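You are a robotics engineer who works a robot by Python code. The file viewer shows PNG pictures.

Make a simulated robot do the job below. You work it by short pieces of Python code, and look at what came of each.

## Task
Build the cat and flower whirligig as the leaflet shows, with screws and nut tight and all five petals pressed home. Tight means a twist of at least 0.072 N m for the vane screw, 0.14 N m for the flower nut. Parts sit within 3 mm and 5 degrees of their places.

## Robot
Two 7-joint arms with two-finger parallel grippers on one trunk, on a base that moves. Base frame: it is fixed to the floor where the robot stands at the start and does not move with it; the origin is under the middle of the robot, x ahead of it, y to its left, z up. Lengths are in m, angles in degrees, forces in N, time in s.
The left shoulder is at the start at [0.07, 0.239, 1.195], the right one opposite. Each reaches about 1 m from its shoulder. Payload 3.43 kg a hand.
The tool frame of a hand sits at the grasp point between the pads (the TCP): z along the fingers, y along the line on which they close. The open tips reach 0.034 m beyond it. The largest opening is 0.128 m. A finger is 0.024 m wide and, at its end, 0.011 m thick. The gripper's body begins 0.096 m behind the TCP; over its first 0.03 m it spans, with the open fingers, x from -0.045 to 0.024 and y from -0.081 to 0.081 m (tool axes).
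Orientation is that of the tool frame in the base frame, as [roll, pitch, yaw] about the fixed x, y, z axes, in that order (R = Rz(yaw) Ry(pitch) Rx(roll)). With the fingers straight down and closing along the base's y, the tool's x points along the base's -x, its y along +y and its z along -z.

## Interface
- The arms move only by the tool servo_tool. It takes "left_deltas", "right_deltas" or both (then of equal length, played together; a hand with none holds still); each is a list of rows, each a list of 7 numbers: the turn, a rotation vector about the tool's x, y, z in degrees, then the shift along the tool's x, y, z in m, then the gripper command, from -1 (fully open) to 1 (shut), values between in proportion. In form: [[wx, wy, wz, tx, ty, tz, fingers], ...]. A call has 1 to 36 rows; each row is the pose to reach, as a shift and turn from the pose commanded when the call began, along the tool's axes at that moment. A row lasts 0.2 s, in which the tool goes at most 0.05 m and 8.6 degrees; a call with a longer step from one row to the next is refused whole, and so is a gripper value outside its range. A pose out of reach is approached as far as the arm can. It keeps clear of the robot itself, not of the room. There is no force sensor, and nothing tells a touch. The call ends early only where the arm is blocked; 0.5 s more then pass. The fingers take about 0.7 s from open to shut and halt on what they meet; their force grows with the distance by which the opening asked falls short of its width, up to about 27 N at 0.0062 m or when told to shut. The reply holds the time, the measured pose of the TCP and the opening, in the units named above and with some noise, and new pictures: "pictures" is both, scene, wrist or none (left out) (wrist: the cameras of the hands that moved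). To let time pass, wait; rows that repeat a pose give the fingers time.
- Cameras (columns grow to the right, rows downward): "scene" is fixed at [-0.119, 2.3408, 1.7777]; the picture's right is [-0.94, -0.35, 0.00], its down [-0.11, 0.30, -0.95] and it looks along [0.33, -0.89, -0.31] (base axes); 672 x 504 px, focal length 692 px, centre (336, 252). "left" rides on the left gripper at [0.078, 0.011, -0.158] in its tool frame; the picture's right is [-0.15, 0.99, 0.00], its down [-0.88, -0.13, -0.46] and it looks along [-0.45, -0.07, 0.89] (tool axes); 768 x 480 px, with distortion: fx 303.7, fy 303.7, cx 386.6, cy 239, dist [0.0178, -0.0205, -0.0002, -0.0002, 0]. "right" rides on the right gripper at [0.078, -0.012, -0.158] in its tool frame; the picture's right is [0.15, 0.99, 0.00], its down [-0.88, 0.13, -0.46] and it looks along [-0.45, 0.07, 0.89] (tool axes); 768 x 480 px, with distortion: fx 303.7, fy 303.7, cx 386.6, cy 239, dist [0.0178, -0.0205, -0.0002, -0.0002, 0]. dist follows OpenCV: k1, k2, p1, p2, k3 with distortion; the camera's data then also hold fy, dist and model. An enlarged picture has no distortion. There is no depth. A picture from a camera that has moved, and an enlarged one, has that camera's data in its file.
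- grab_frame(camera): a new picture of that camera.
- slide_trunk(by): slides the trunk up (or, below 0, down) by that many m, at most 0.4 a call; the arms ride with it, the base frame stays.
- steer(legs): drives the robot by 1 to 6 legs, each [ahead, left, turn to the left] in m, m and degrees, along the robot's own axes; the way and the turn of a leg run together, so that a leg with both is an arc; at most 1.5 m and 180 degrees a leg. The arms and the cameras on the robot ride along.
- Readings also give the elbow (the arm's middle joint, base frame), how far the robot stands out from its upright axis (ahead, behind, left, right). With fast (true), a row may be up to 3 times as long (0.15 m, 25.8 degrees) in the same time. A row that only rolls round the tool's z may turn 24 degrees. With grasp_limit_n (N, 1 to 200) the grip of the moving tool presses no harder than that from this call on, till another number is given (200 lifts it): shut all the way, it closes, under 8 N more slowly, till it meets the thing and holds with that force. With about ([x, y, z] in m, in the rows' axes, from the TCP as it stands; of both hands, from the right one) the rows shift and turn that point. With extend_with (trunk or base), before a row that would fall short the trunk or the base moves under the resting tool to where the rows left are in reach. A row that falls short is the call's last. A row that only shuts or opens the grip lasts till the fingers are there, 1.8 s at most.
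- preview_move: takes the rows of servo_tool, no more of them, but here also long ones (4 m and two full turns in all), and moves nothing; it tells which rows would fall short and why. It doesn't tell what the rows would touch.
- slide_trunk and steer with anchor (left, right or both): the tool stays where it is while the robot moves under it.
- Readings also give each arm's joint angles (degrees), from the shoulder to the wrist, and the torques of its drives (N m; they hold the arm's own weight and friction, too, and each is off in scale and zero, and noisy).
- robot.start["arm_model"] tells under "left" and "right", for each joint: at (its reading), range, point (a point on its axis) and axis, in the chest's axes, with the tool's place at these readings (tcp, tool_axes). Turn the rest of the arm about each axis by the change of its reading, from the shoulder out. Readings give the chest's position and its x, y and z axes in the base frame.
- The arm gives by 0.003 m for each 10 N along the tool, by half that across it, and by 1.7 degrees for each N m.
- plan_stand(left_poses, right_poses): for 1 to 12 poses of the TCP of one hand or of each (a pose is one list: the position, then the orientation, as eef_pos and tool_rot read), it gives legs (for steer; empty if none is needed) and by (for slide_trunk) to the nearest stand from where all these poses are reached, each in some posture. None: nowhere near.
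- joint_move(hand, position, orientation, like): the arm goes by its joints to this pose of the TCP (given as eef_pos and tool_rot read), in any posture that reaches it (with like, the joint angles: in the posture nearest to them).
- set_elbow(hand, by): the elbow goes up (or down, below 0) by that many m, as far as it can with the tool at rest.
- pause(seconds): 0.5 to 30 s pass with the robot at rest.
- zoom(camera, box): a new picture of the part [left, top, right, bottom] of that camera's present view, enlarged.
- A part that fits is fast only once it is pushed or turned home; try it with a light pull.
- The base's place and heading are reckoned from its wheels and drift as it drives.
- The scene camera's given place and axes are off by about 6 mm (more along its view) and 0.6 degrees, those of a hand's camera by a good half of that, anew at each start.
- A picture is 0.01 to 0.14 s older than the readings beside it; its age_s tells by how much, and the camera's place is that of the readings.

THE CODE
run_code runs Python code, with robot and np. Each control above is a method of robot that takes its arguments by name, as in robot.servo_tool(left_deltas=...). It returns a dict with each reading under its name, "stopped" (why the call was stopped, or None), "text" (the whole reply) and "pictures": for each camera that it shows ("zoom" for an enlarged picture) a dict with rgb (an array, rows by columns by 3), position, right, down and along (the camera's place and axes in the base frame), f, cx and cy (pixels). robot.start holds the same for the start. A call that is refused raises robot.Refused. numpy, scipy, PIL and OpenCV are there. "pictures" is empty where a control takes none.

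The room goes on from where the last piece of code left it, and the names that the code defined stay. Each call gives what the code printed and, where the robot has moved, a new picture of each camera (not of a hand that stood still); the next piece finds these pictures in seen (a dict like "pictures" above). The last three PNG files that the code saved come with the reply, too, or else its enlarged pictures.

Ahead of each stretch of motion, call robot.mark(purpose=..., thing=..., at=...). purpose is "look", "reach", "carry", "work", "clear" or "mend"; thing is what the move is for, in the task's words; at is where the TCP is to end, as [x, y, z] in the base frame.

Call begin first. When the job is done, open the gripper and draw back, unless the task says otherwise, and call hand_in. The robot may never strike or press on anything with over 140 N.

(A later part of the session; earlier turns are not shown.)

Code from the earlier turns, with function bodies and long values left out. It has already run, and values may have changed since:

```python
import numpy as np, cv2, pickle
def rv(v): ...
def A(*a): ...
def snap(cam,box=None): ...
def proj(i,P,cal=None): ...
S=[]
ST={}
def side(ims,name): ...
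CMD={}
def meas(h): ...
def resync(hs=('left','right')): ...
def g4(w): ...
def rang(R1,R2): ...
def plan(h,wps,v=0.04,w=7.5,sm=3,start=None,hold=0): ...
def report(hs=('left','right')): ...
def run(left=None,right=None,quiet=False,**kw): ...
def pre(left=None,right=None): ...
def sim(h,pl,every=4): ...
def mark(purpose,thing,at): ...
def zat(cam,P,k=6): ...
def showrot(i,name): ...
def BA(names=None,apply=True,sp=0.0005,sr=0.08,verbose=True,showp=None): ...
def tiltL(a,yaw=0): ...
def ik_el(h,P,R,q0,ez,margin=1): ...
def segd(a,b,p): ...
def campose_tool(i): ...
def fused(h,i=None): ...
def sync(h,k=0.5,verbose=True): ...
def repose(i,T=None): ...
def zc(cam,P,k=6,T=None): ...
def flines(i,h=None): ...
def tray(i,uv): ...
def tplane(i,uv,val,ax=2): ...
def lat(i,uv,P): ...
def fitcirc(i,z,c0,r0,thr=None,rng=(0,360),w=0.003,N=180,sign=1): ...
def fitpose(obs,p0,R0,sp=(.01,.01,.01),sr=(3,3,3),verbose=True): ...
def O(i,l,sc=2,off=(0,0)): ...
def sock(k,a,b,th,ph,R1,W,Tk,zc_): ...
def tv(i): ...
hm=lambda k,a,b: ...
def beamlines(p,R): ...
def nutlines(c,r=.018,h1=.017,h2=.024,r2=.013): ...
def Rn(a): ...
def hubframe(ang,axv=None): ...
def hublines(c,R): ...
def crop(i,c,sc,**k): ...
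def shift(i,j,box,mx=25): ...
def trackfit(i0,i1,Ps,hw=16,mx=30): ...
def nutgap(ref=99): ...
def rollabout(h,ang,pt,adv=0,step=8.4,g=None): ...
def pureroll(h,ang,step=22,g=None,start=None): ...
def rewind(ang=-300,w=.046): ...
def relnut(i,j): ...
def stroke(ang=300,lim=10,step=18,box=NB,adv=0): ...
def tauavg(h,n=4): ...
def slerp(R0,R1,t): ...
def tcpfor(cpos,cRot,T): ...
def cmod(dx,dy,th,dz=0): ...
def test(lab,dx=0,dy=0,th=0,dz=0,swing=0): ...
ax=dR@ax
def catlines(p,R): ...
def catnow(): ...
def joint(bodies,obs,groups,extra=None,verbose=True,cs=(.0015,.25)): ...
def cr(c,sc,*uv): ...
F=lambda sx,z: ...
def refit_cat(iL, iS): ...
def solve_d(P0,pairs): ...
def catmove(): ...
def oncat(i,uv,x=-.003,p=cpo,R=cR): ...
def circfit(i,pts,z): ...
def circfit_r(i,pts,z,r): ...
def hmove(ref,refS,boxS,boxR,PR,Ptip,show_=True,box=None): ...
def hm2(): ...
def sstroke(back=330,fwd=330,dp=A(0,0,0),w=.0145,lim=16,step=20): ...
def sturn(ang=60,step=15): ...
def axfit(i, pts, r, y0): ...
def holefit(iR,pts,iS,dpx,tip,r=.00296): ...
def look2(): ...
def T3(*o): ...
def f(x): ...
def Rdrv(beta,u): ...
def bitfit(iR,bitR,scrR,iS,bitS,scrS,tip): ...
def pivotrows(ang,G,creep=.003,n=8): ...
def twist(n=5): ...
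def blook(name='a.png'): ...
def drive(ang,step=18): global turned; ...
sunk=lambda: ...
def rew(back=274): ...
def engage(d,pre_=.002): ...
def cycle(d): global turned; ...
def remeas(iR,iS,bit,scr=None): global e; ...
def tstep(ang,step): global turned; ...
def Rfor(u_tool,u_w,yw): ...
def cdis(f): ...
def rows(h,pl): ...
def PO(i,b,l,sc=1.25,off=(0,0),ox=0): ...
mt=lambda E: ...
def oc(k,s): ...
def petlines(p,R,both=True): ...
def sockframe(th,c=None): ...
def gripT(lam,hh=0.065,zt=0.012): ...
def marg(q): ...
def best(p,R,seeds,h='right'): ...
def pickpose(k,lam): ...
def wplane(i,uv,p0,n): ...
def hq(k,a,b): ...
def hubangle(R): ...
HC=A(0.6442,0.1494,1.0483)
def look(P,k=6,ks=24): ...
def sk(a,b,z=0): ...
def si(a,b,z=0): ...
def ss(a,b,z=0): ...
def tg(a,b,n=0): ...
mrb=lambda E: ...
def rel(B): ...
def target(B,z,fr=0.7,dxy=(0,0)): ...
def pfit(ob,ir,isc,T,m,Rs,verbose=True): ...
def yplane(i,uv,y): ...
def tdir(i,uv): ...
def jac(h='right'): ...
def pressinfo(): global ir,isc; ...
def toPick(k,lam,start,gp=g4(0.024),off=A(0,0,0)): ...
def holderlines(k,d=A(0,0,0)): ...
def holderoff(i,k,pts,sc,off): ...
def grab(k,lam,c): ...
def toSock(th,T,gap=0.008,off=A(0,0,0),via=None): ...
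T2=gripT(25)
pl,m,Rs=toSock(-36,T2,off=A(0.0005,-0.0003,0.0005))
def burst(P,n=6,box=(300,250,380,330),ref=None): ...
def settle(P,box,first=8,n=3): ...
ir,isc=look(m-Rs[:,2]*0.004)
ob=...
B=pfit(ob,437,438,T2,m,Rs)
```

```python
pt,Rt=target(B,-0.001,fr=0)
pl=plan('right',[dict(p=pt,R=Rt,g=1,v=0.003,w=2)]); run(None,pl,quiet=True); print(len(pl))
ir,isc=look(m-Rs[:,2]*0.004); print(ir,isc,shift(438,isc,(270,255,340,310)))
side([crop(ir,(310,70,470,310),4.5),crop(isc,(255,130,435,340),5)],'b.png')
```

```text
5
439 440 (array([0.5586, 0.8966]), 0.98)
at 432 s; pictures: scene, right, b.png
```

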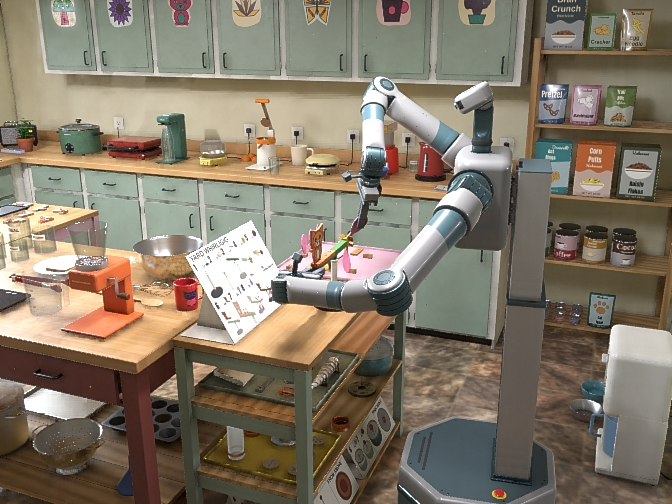

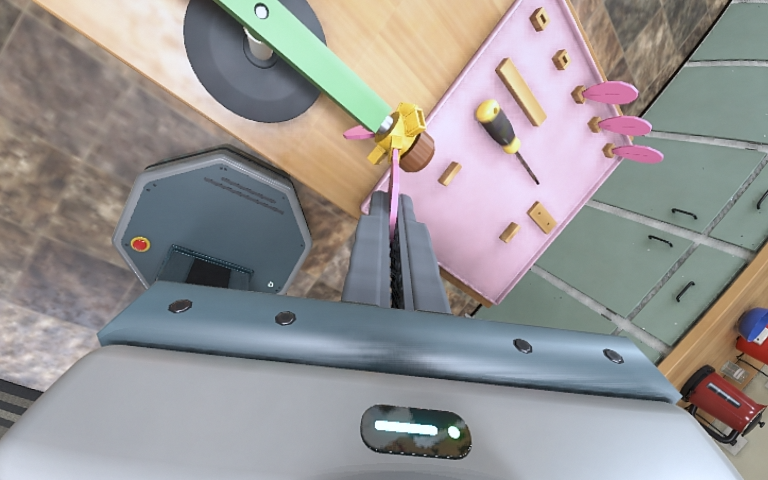

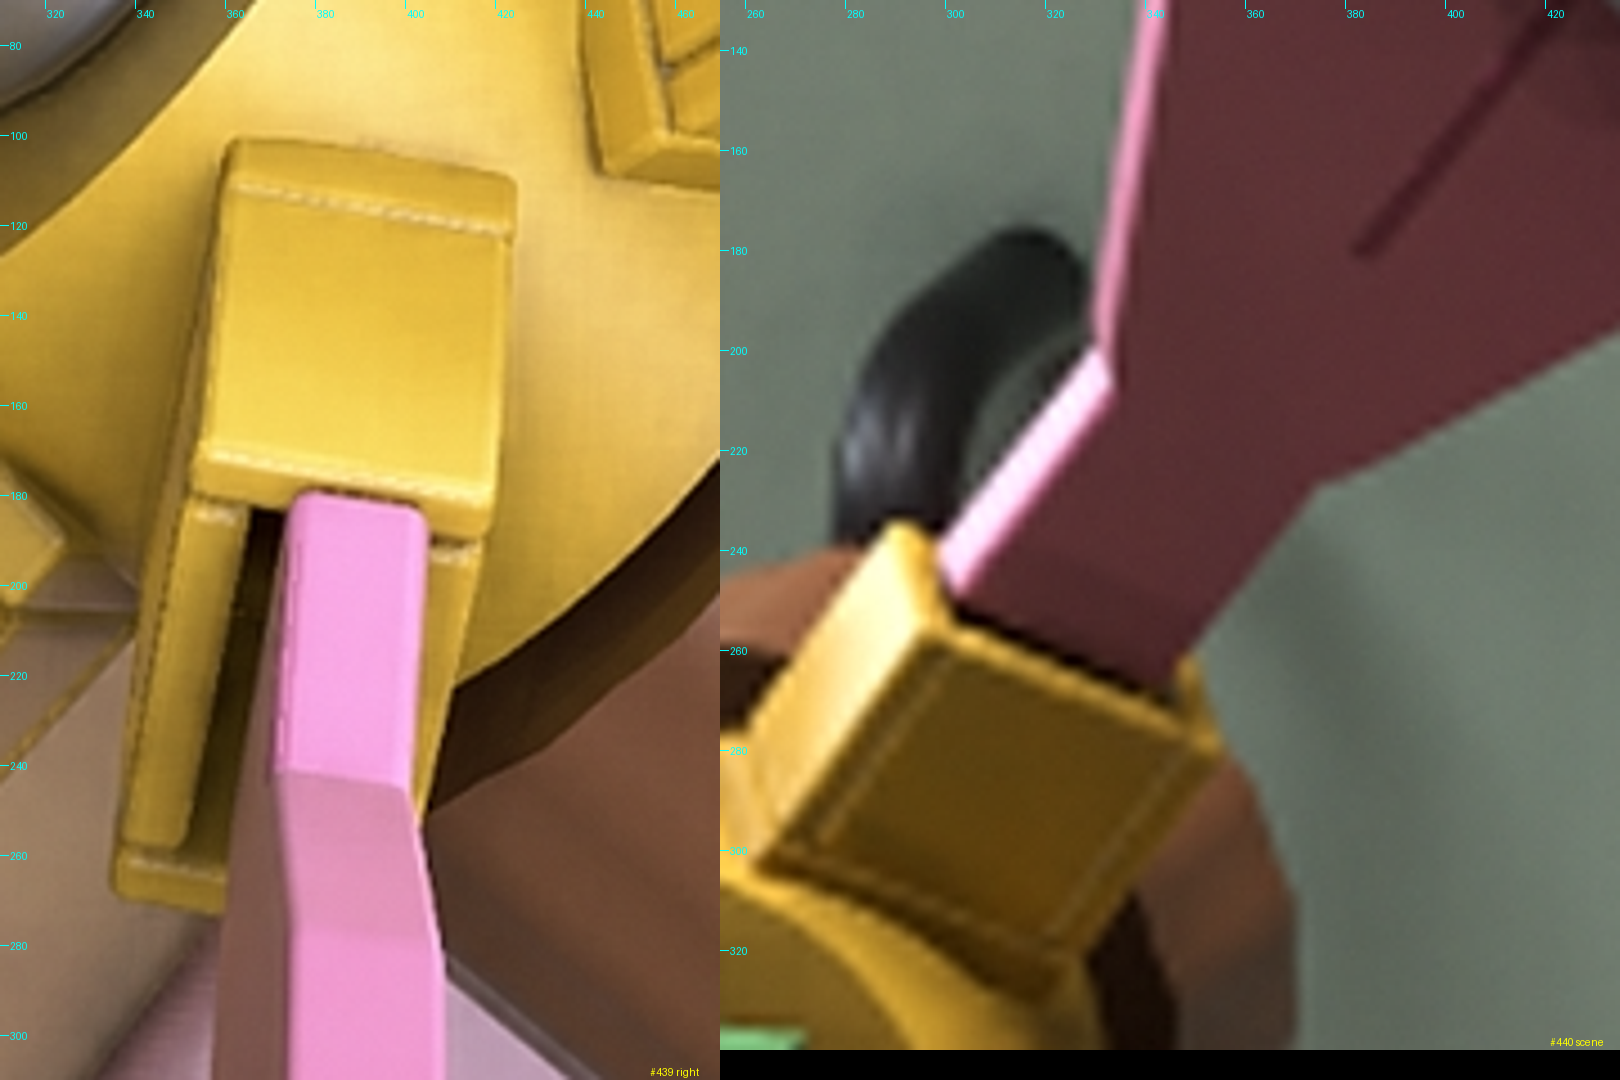

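```python
sh=[]
for k in range(3):
    robot.pause(seconds=0.5); j=zc('right',m-Rs[:,2]*0.004,6); sh.append(np.round(shift(439,j,(350,105,430,172))[0]-shift(439,j,(365,215,410,290))[0],1))
print(sh)
ob=PO(439,'s',[(198,440,sk(1,-1)),(499,485,sk(1,1)),(107,892,sk(-1,-1)),(251,506,si(1,-1)),(184,846,si(-1,-1)),(229,136,sk(1,-1,.0138)),(518,178,sk(1,1,.0138)),(189,494,ss(1,-1)),(488,541,ss(1,1)),(115,838,ss(-1,-1))],4.5,(310,70))
ob+=PO(439,'p',[(292,489,tg(1,-1)),(430,509,tg(1,1)),(275,768,tg(1,-1,1)),(410,789,tg(1,1,1))],4.5,(310,70))
ob+=PO(440,'p',[(956,597,tg(1,-1)),(1160,692,tg(-1,-1)),(934,549,tg(1,1)),(1114,393,tg(1,-1,1)),(1320,487,tg(-1,-1,1)),(1096,345,tg(1,1,1)),(1360,256,mrb)],5,(255,130),720)
ob+=PO(440,'s',[(892,518,sk(1,1)),(923,630,sk(1,-1)),(1223,756,sk(-1,-1)),(948,621,si(1,-1)),(1181,716,si(-1,-1)),(958,649,ss(1,-1)),(1191,742,ss(-1,-1))],5,(255,130),720)
B=pfit(ob,439,440,T2,m,Rs)
```

```text
[array([ 5.6, -4.3]), array([ 5.6, -4.2]), array([ 5.4, -4.4])]
p [0.6286 0.1491 1.0745] d mm [ 0.86 -0.21 -1.35] deg [-0.13  0.21  0.34]
s [0.6278 0.1492 1.0738] d mm [0.04 0.04 1.69] deg [ 0.67 -0.25 -0.49]
  cam R [ 0.65 -0.17  0.32  0.17  0.08 -0.07]
  cam S [-0.14  0.08 -0.14  0.04 -0.05 -0.01]
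  extra {'W': 0.01592, 'Tk': 0.00839, 'w': 0.01201, 't': 0.00473, 'd': 0.01215, 'tw': 0.0115, 'tt': 0.00375, 'tl': 0.01237, 'mr': 0.02375}
  res px [ 0.  -2.1  0.3 -0.9  0.9 -0.1  0.3 -1.2  0.   0.4 -0.7 -0.1 -0.2  1.7 -0.5 -0.9 -0.3 -0.2  1.4 -0.1  0.2  0.7 -0.6  0.7 -0.9  1.1  0.1  1.  -1.9
  0.3 -0.   0.2 -0.6 -0.3 -2.   0.2 -0.4  0.4 -1.5 -0.4 -0.5 -0.2  1.3 -1.1  1.4 -0.8  0.5  1.4  2.3 -0.6  0.2  1.1  1.7 -1.2 -0.4  0.9]
  rel sd [0.08 0.11 0.12 0.54 0.41 0.59]
tang in socket frame mm [ 0.83  0.66 -0.11] deg [ 0.14 -0.47 -1.14]
at 433 s; pictures: scene, 1147_zoom.png, 1150_zoom.png, 1153_zoom.png
```

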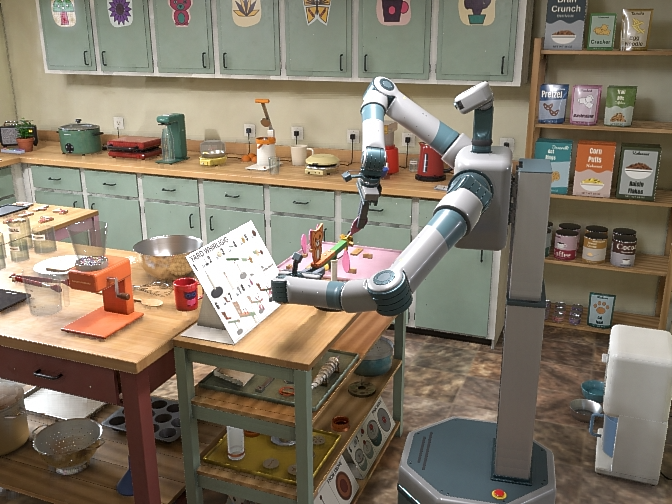

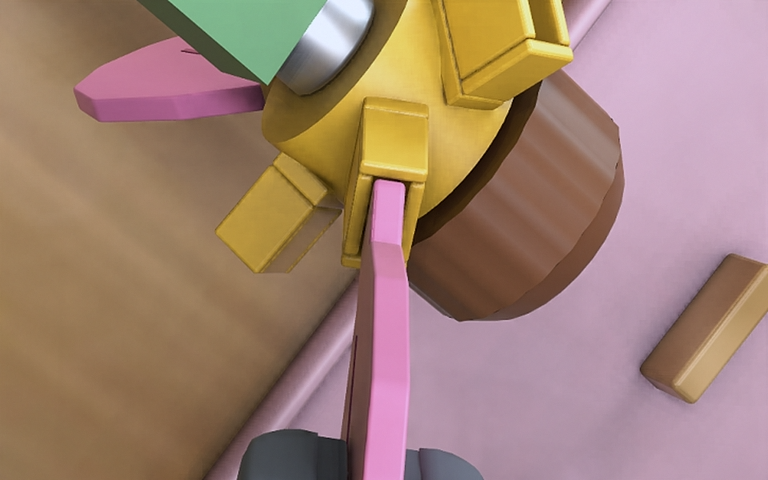

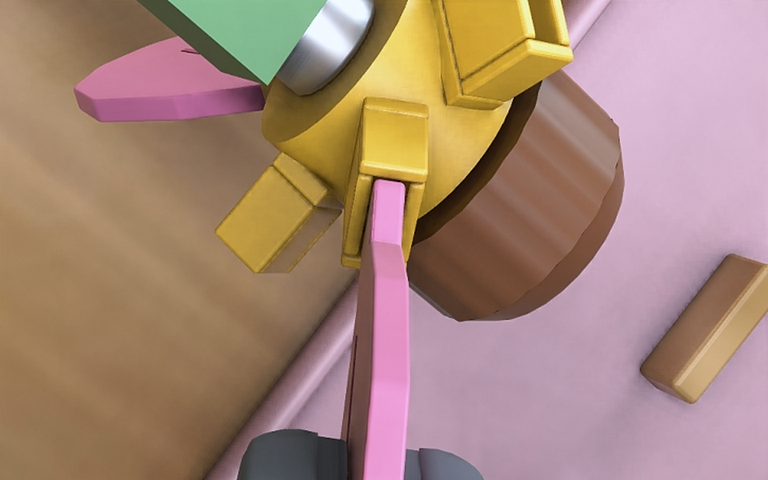

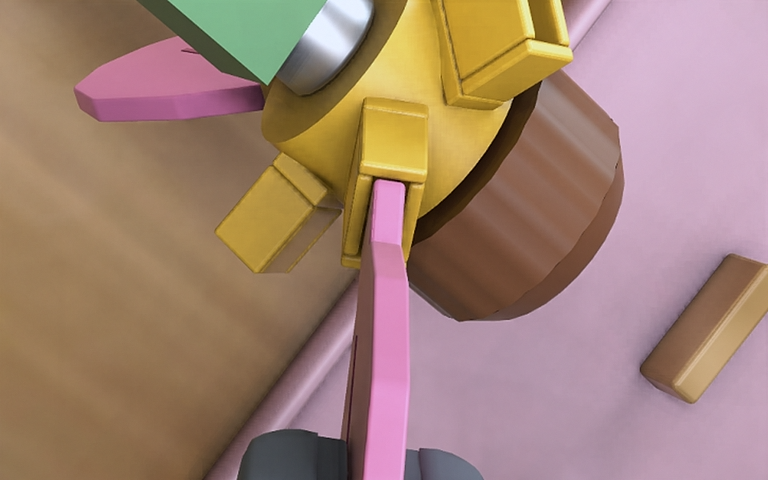

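```python
sh=[]
for dt_ in (0.8,0.65):
    r=robot.pause(seconds=dt_); j,js=look(m-Rs[:,2]*0.004); sh.append((r['t'],np.round(shift(439,j,(350,105,430,172))[0]-shift(439,j,(365,215,410,290))[0],1),np.round(shift(440,js,(270,255,340,310))[0],1)))
print(sh); ir,isc=j,js
side([crop(ir,(310,70,470,310),4.5),crop(isc,(255,130,435,340),5)],'b.png')
```

```text
[(434.0, array([-1.5,  7.3]), array([1.4, 1.4])), (435.1, array([-1.9,  8.5]), array([3.6, 3.6]))]
at 435 s; pictures: scene, b.png
```

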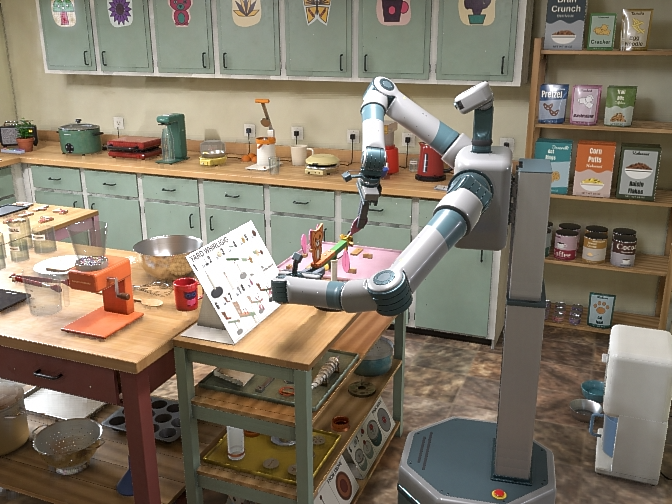

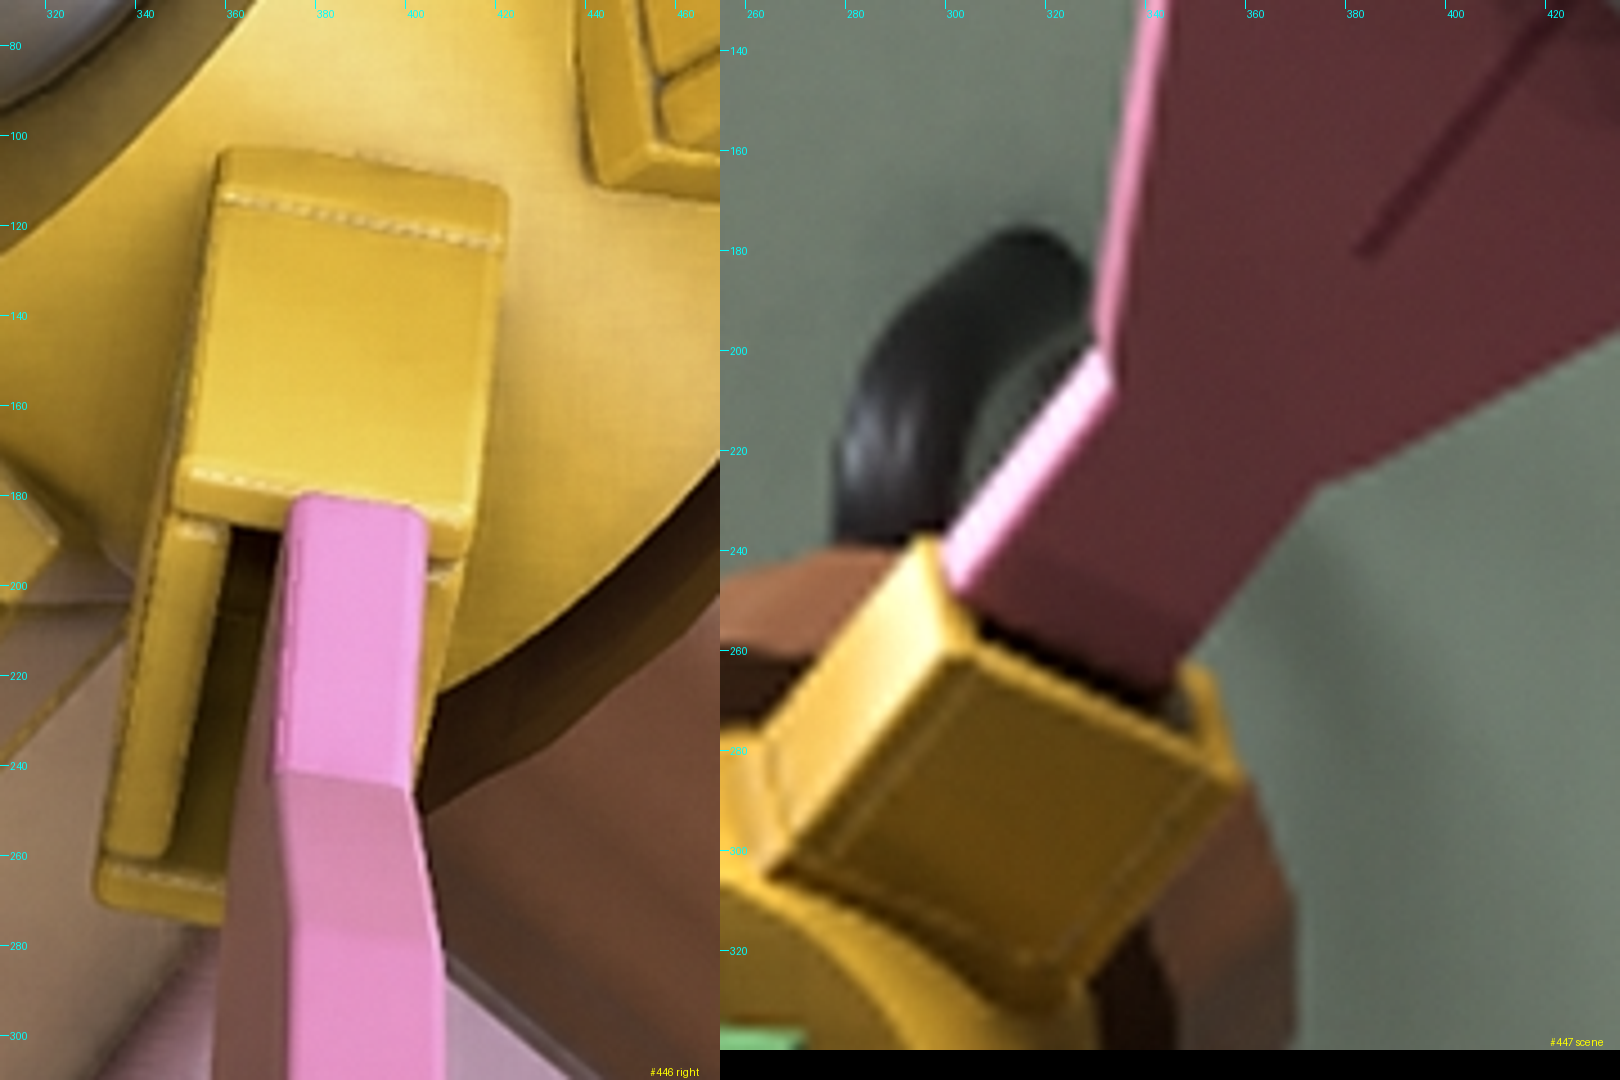

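```python
def rock(n=6,ref=440,box=(270,255,340,310),P=None,dt_=0.6):
    out=[]
    for k in range(n):
        r=robot.pause(seconds=dt_); js=zc('scene',m-Rs[:,2]*0.004 if P is None else P,24); out.append((r['t'],js,*np.round(shift(ref,js,box,mx=15)[0],2)))
    print([tuple(float(x) for x in o) for o in out]); return np.array(out)
robot.pause(seconds=28)
o=rock()
ir,isc=look(m-Rs[:,2]*0.004); print(ir,isc)
side([crop(ir,(310,70,470,310),4.5),crop(isc,(255,130,435,340),5)],'b.png')
```

```text
[(465.3, 448.0, 0.32, 0.06), (465.9, 449.0, 1.94, 1.62), (466.7, 450.0, 3.79, 3.55), (467.6, 451.0, 0.59, 0.29), (468.2, 452.0, 1.56, 1.21), (469.0, 453.0, 4.13, 3.96)]
454 455
at 470 s; pictures: scene, b.png
```

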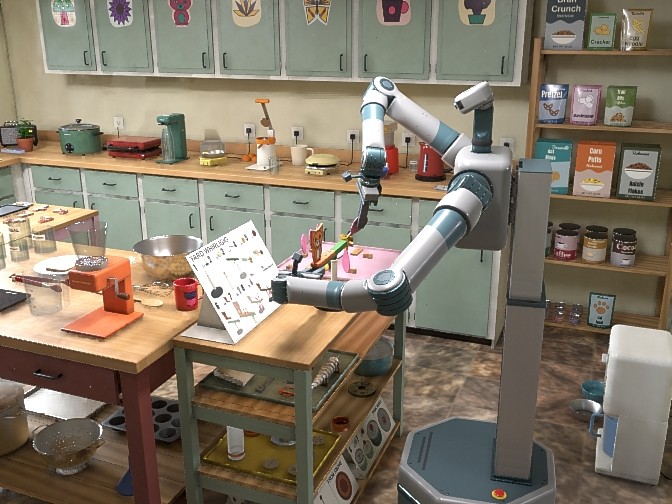

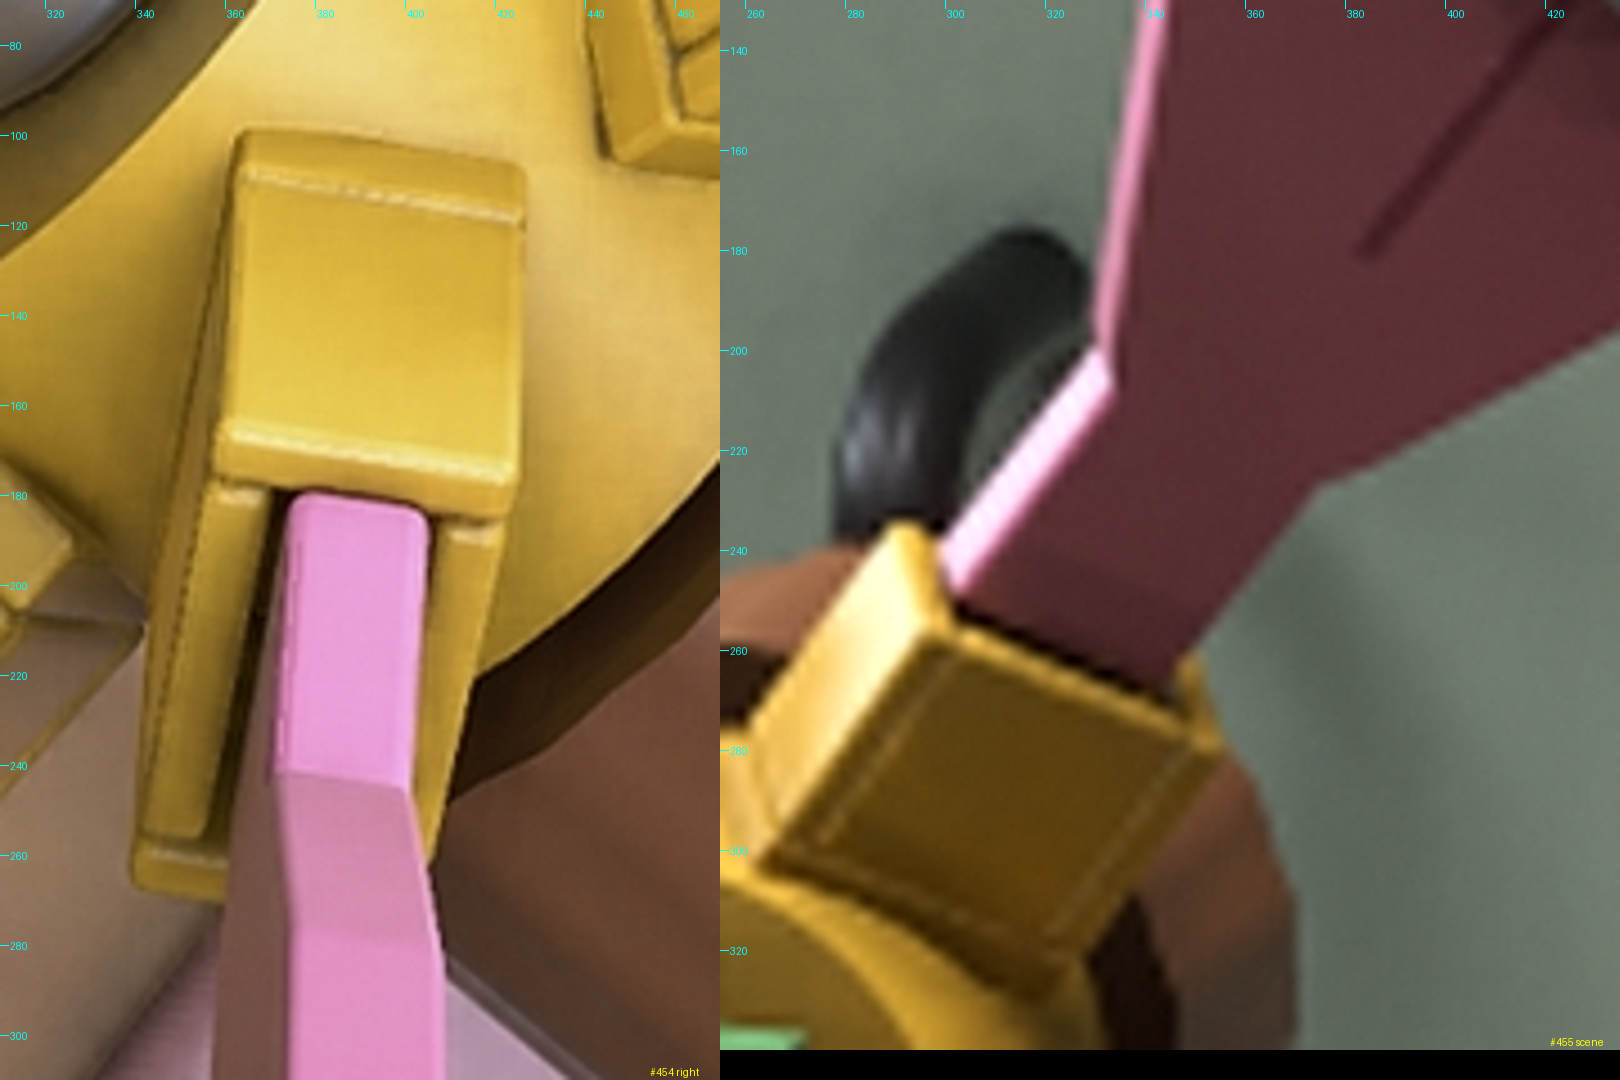

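```python
r=robot.zoom(camera='scene',box=[335,230,363,251])
print({k:(v if k not in('pictures',) else {c:{kk:(vv if kk!='rgb' else 0) for kk,vv in d.items()} for c,d in v.items()}) for k,v in r.items()})
print(S[455]['raw'] if not isinstance(S[455]['raw'],dict) else {k:v for k,v in S[455]['raw'].items() if k!='rgb'})
cdis(zc); cdis(snap)
```

```text
{'stopped': None, 'text': '16.00 times; it has an f, cx and cy of its own', '16.00 times; it has an f, cx and cy of its own': '', 'pictures': {'zoom': {'position': array([-0.119 ,  2.3408,  1.7777]), 'right': array([-0.938 , -0.3465,  0.    ]), 'down': array([-0.109 ,  0.2951, -0.9492]), 'along': array([ 0.3289, -0.8904, -0.3146]), 'f': 11077.8, 'cx': 128.0, 'cy': 436.0, 'age_s': 0.042, 'rgb': 0}}}
Traceback (most recent call last):
  File "code242", line 3, in <module>
    print(S[455]['raw'] if not isinstance(S[455]['raw'],dict) else {k:v for k,v in S[455]['raw'].items() if k!='rgb'})
                                          ~~~~~~^^^^^^^
KeyError: 'raw'
at 470 s; pictures: 1190_zoom.png
```

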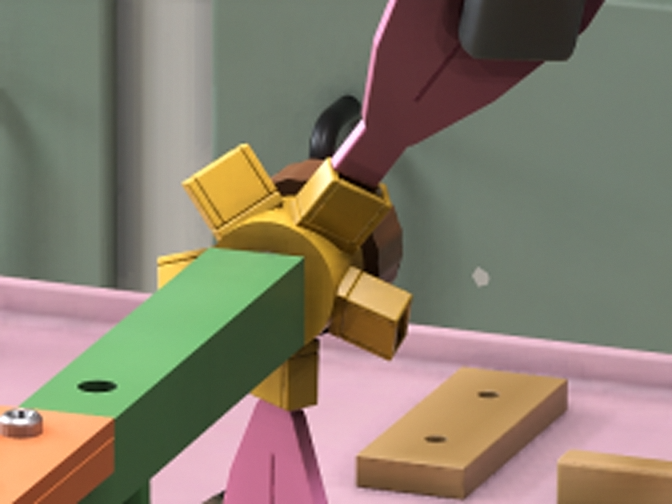

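```python
ob=PO(454,'s',[(220,420,sk(1,-1)),(523,466,sk(1,1)),(128,884,sk(-1,-1)),(273,488,si(1,-1)),(444,514,si(1,1)),(204,836,si(-1,-1)),(238,126,sk(1,-1,.0138)),(527,167,sk(1,1,.0138)),(212,474,ss(1,-1)),(511,522,ss(1,1)),(137,829,ss(-1,-1))],4.5,(310,70))
ob+=PO(454,'p',[(292,489,tg(1,-1)),(432,510,tg(1,1)),(276,769,tg(1,-1,1)),(411,790,tg(1,1,1))],4.5,(310,70))
ob+=PO(440,'p',[(956,597,tg(1,-1)),(1160,692,tg(-1,-1)),(934,549,tg(1,1)),(1114,393,tg(1,-1,1)),(1320,487,tg(-1,-1,1)),(1096,345,tg(1,1,1)),(1360,256,mrb)],5,(255,130),720)
ob+=PO(440,'s',[(892,518,sk(1,1)),(923,630,sk(1,-1)),(1223,756,sk(-1,-1)),(948,621,si(1,-1)),(1181,716,si(-1,-1)),(958,649,ss(1,-1)),(1191,742,ss(-1,-1))],5,(255,130),720)
B=pfit(ob,454,440,T2,m,Rs)
d,a=rel(B); tv=A(0.817,0.577); av=A(0.577,-0.817); print('tangential',d[:2]@tv*1e3,'axial',d[:2]@av*1e3)
```

```text
p [0.6284 0.1491 1.0746] d mm [ 0.65 -0.16 -1.22] deg [0.05 0.15 0.26]
s [0.6281 0.1488 1.0737] d mm [ 0.34 -0.36  1.59] deg [ 1.03  0.99 -0.25]
  cam R [ 0.61 -0.31  0.32  0.22 -0.01 -0.05]
  cam S [-0.06  0.01 -0.11 -0.    0.08  0.04]
  extra {'W': 0.01597, 'Tk': 0.00842, 'w': 0.01212, 't': 0.00476, 'd': 0.01215, 'tw': 0.0113, 'tt': 0.00377, 'tl': 0.01235, 'mr': 0.02362}
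  res px [-0.1 -0.9 -0.1 -0.5  0.6 -0.3  0.2 -0.6  0.  -0.5 -0.1  0.6 -0.2 -0.1  0.4  1.2 -0.8  0.2 -0.4  0.   0.8  0.   0.5  0.  -0.5 -0.1 -0.7  0.5  0.4
  0.5 -0.8  0.3  0.3 -0.1  0.4 -0.3 -0.9  0.3 -0.1  0.2 -0.5 -0.3 -0.1 -0.  -0.1 -0.3  0.4 -0.5  0.3  0.9  1.2 -0.3 -0.   0.9  0.6 -1.1 -0.5  0.5]
  rel sd [0.08 0.11 0.12 0.54 0.41 0.59]
tang in socket frame mm [ 0.85  0.12 -0.6 ] deg [-0.89  0.4  -0.98]
tang in socket frame mm [ 0.85  0.12 -0.6 ] deg [-0.89  0.4  -0.98]
tangential 0.7636852512764422 axial 0.39486113982504273
at 470 s; pictures: none, as the robot has not moved
```

```python
p,R=CMD['right']; Rs_=B['s'][1]; zs=Rs_[:,2]
dxy=-(1.05*tv+0.39*av)*1e-3; dw=Rs_@A(dxy[0],dxy[1],0); print(dxy)
run(None,[(p+dw,R,1.0)]*2,quiet=True)
ir,isc=look(m-Rs[:,2]*0.004)
P=B['p'][0]-B['p'][1][:,2]*0.01
print('scene petal shift',shift(440,isc,(315,170,400,235)),'want',proj(440,P+dw)-proj(440,P), 'per mm z',proj(440,P+zs*0.001)-proj(440,P))
Q=HC-A(0,0.012,0)
print('hand: nut shift',shift(454,ir,(480,170,640,330)),shift(454,ir,(270,0,380,100)),'want',proj(454,Q-dw)-proj(454,Q),'per mm z',proj(454,Q-zs*0.001)-proj(454,Q),'tang',shift(454,ir,(365,215,410,290)))
side([crop(ir,(310,70,470,310),4.5),crop(isc,(255,130,435,340),5)],'b.png')
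```

```text
[-0.0011 -0.0003]
scene petal shift (array([6.1989, 2.488 ]), 0.98) want [4.2888 2.5794] per mm z [-2.5191  3.3573]
hand: nut shift (array([ 4.2363, -9.7367]), 1.0) (array([-4.2312,  0.    ]), 0.82) want [ 3.5049 -6.2474] per mm z [-0.0675  4.2127] tang (array([0.3323, 0.3115]), 0.96)
at 471 s; pictures: scene, b.png
```

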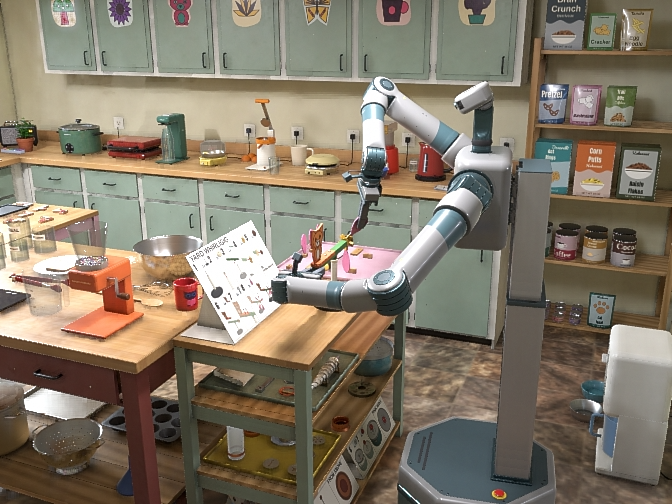

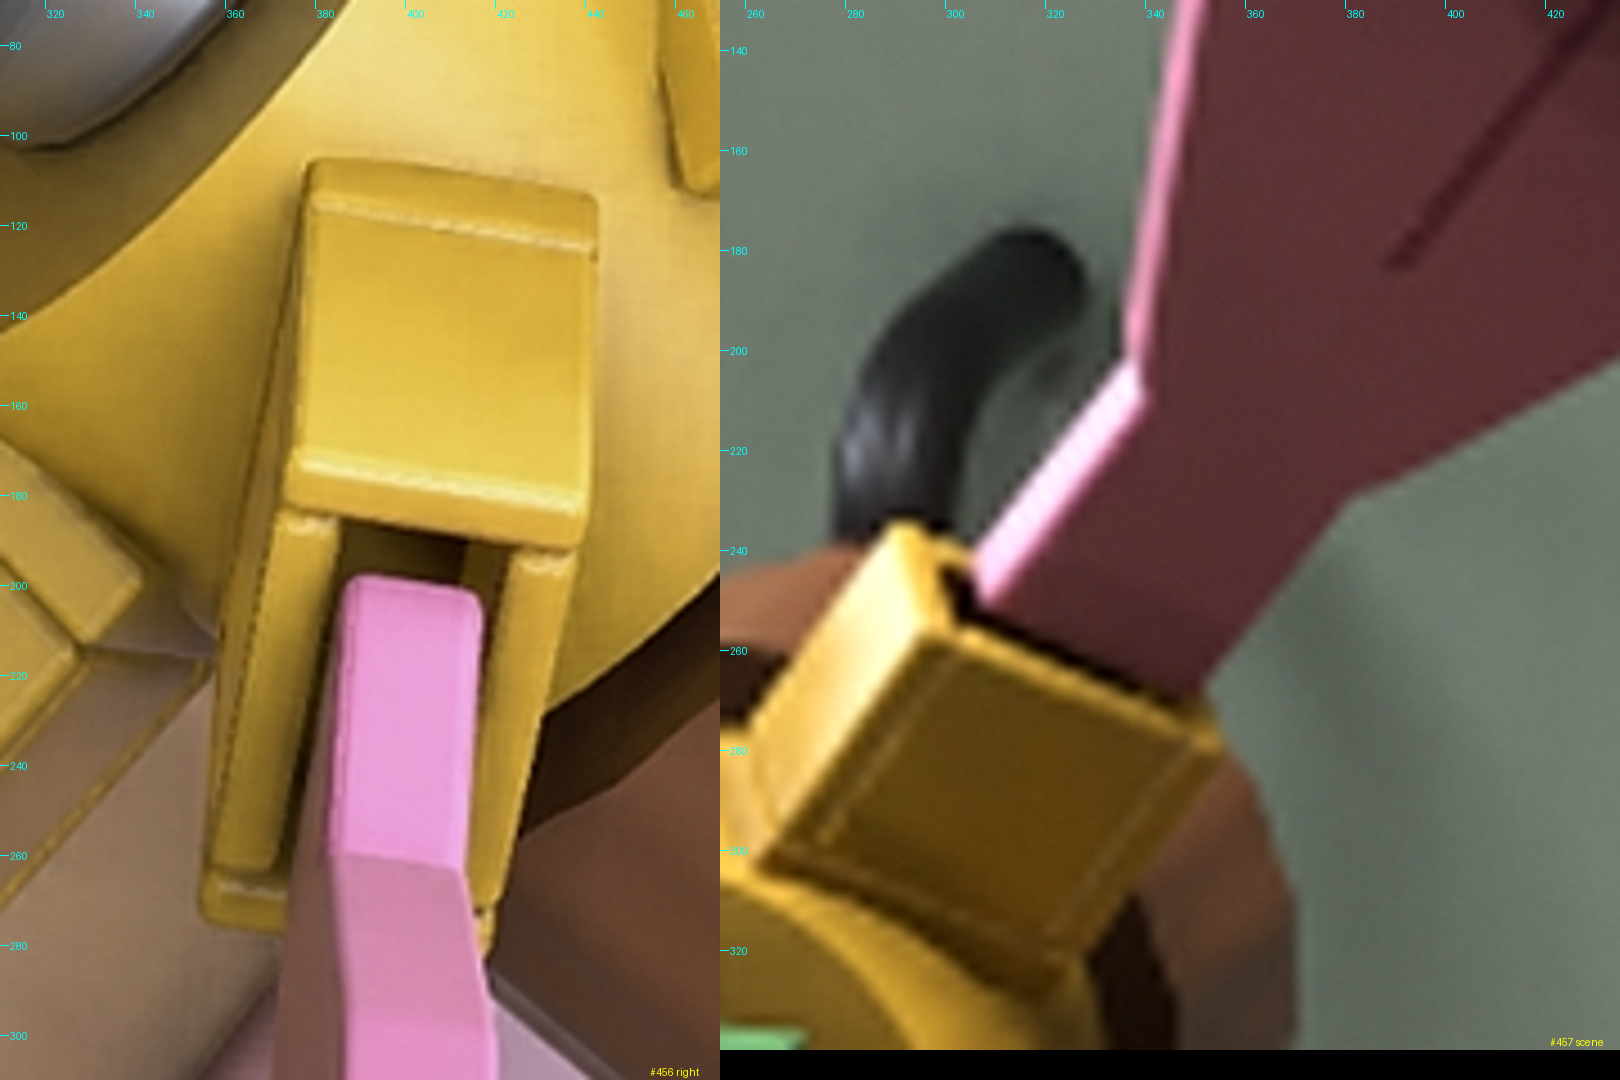

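```python
p,R=CMD['right']; pr=p+Rs_@A(0.0001,0.00005,0.0003)   # about 0.5 mm over the rim
mark('work','second petal',pr+zs*0.012)
run(None,[(pr+zs*0.0025,R,1.0)],quiet=True)
ir,isc=look(m-Rs[:,2]*0.004)
print('scene petal shift',shift(457,isc,(315,170,400,235)),'socket',shift(440,isc,(270,262,335,310)))
side([crop(ir,(310,70,470,310),4.5),crop(isc,(255,130,435,340),5)],'b.png')
```

```text
scene petal shift (array([-9.7869,  9.4027]), 0.94) socket (array([0.2939, 0.2777]), 1.0)
at 472 s; pictures: scene, b.png
```

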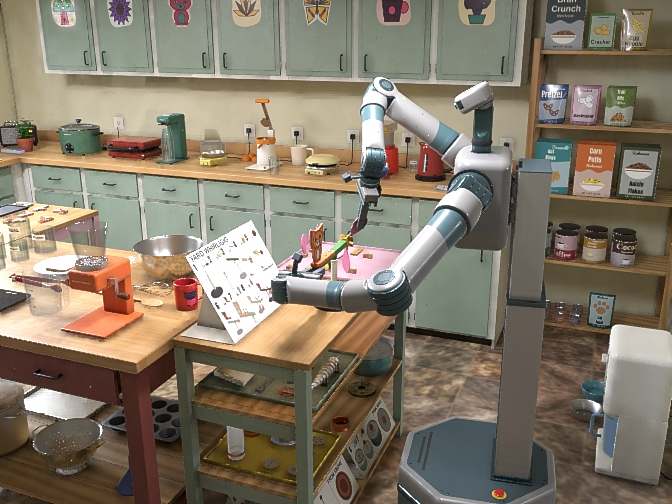

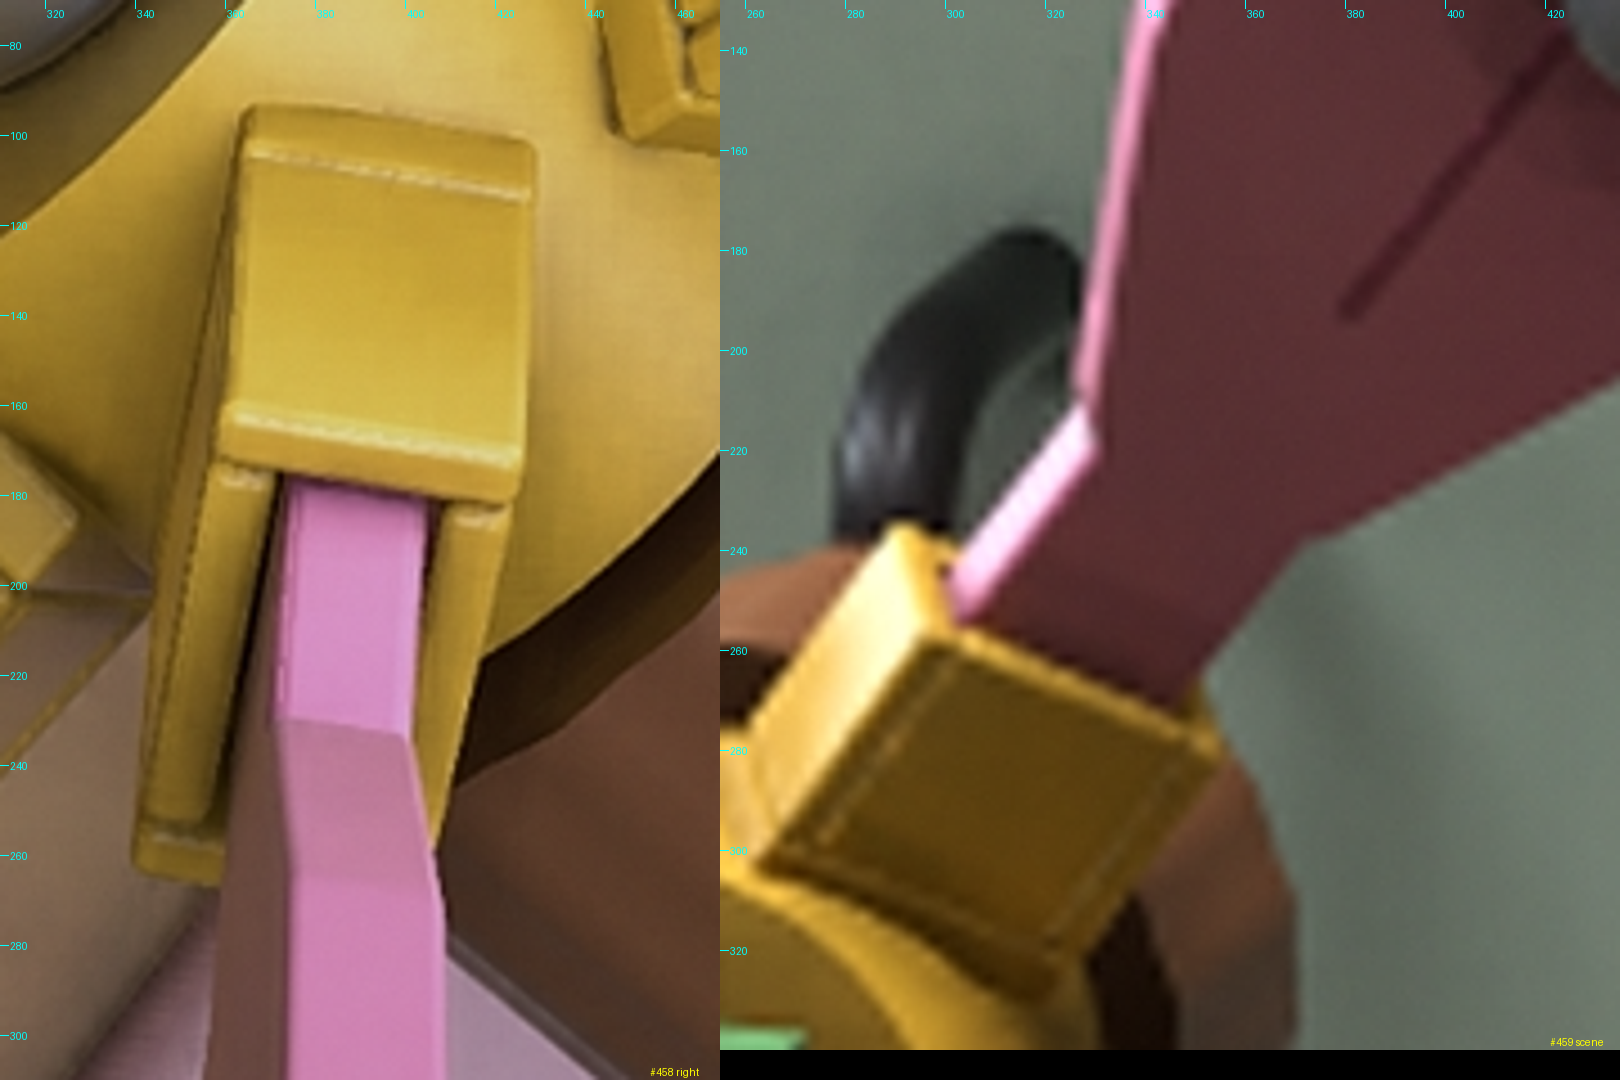

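```python
p,R=CMD['right']
c1=HC+A(0.001,-0.0009,0.0018)
Rp=R@T2[1]; tang=pr+R@T2[0]; c2=tang+Rp[:,2]*(0.0005+0.0288); th2=np.degrees(np.arctan2(-Rp[0,2],-Rp[2,2]))
print('implied centre',c2,c1,(c2-c1)*1e3,'theta',th2,'zs',zs,Rp[:,2])
def swingrows(pr,R,T,d0,d1,c_end,th_end=0,step=5.0,pre_d=()):
    Rp=R@T[1]; z=Rp[:,2]; c=pr+R@T[0]+z*(0.0005+0.0288); th=np.degrees(np.arctan2(-z[0],-z[2]))
    pl=[(pr+z*d,R,1.0) for d in pre_d]
    n=int(np.ceil(abs(th_end-th)/step*1.35))
    for k in range(1,n+1):
        u=k/n; s=u-np.sin(2*np.pi*u)/(2*np.pi)*0.45; Q=rv(ax*(th_end-th)*s); cc=c+(c_end-c)*s; d=d0+(d1-d0)*s
        pl.append((cc+Q@(pr+z*d-c),Q@R,1.0))
    Q=rv(ax*(th_end-th)); return pl,c_end+Q@(pr-c),Q@R,Q@z
pl,pr2,R2,z2=swingrows(pr,R,T2,0.007,0.008,0.5*(c1+c2),0,pre_d=(0.0045,0.0065))
sim('right',pl,2); pre(None,pl); print(z2)
```

```text
implied centre [0.6444 0.1489 1.0514] [0.6452 0.1485 1.0501] [-0.8393  0.4216  1.2562] theta -36.00020693068305 zs [ 0.5737  0.0111 -0.819 ] [ 0.5878 -0.001  -0.809 ]
0 [0.589 0.152 1.135] [ 126.    3. -114.  121.  -75.   75.   81.] 0.000 0.0 [ 0.59 -0.07  1.53]
2 [0.593 0.152 1.135] [ 125.    4. -114.  119.  -74.   75.   78.] 0.000 0.0 [ 0.59 -0.08  1.53]
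4 [0.603 0.152 1.14 ] [ 123.    6. -113.  114.  -69.   77.   70.] 0.000 0.0 [ 0.6  -0.09  1.51]
6 [0.618 0.152 1.145] [ 119.    9. -111.  106.  -62.   82.   59.] 0.000 0.0 [ 0.62 -0.11  1.49]
8 [0.635 0.152 1.148] [ 115.    9. -110.   97.  -56.   88.   50.] 0.000 0.0 [ 0.63 -0.11  1.46]
10 [0.645 0.152 1.148] [ 112.    9. -110.   91.  -52.   92.   44.] 0.000 0.0 [ 0.64 -0.11  1.44]
11 [0.649 0.152 1.148] [ 111.    9. -110.   89.  -51.   94.   43.] 0.000 0.0 [ 0.64 -0.11  1.44]
12 rows: every row is in reach
[ 0.    -0.003 -1.   ]
at 472 s; pictures: scene
```

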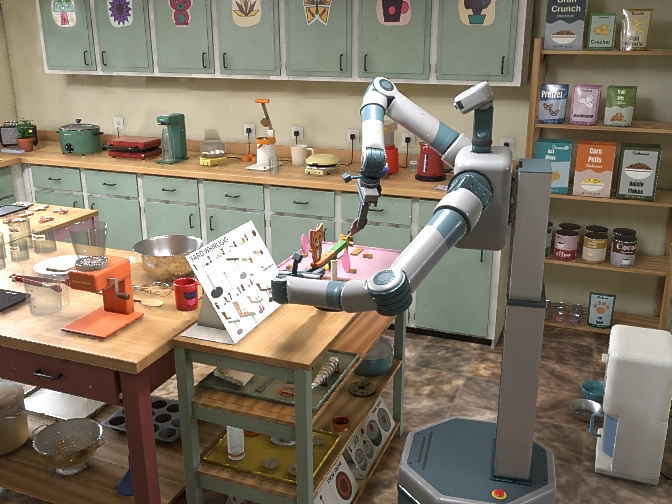

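```python
mark('work','second petal',pr2+z2*0.016)
run(None,pl,quiet=True); tq0=A(ST['right_joint torques'])
m0,Rs0=sockframe(0)
ir,isc=look(m0-Rs0[:,2]*0.006); print(ir,isc)
side([crop(ir,(320,70,480,330),4),crop(isc,(250,130,430,390),4)],'a.png')
```

```text
460 461
at 474 s; pictures: scene, right, a.png
```

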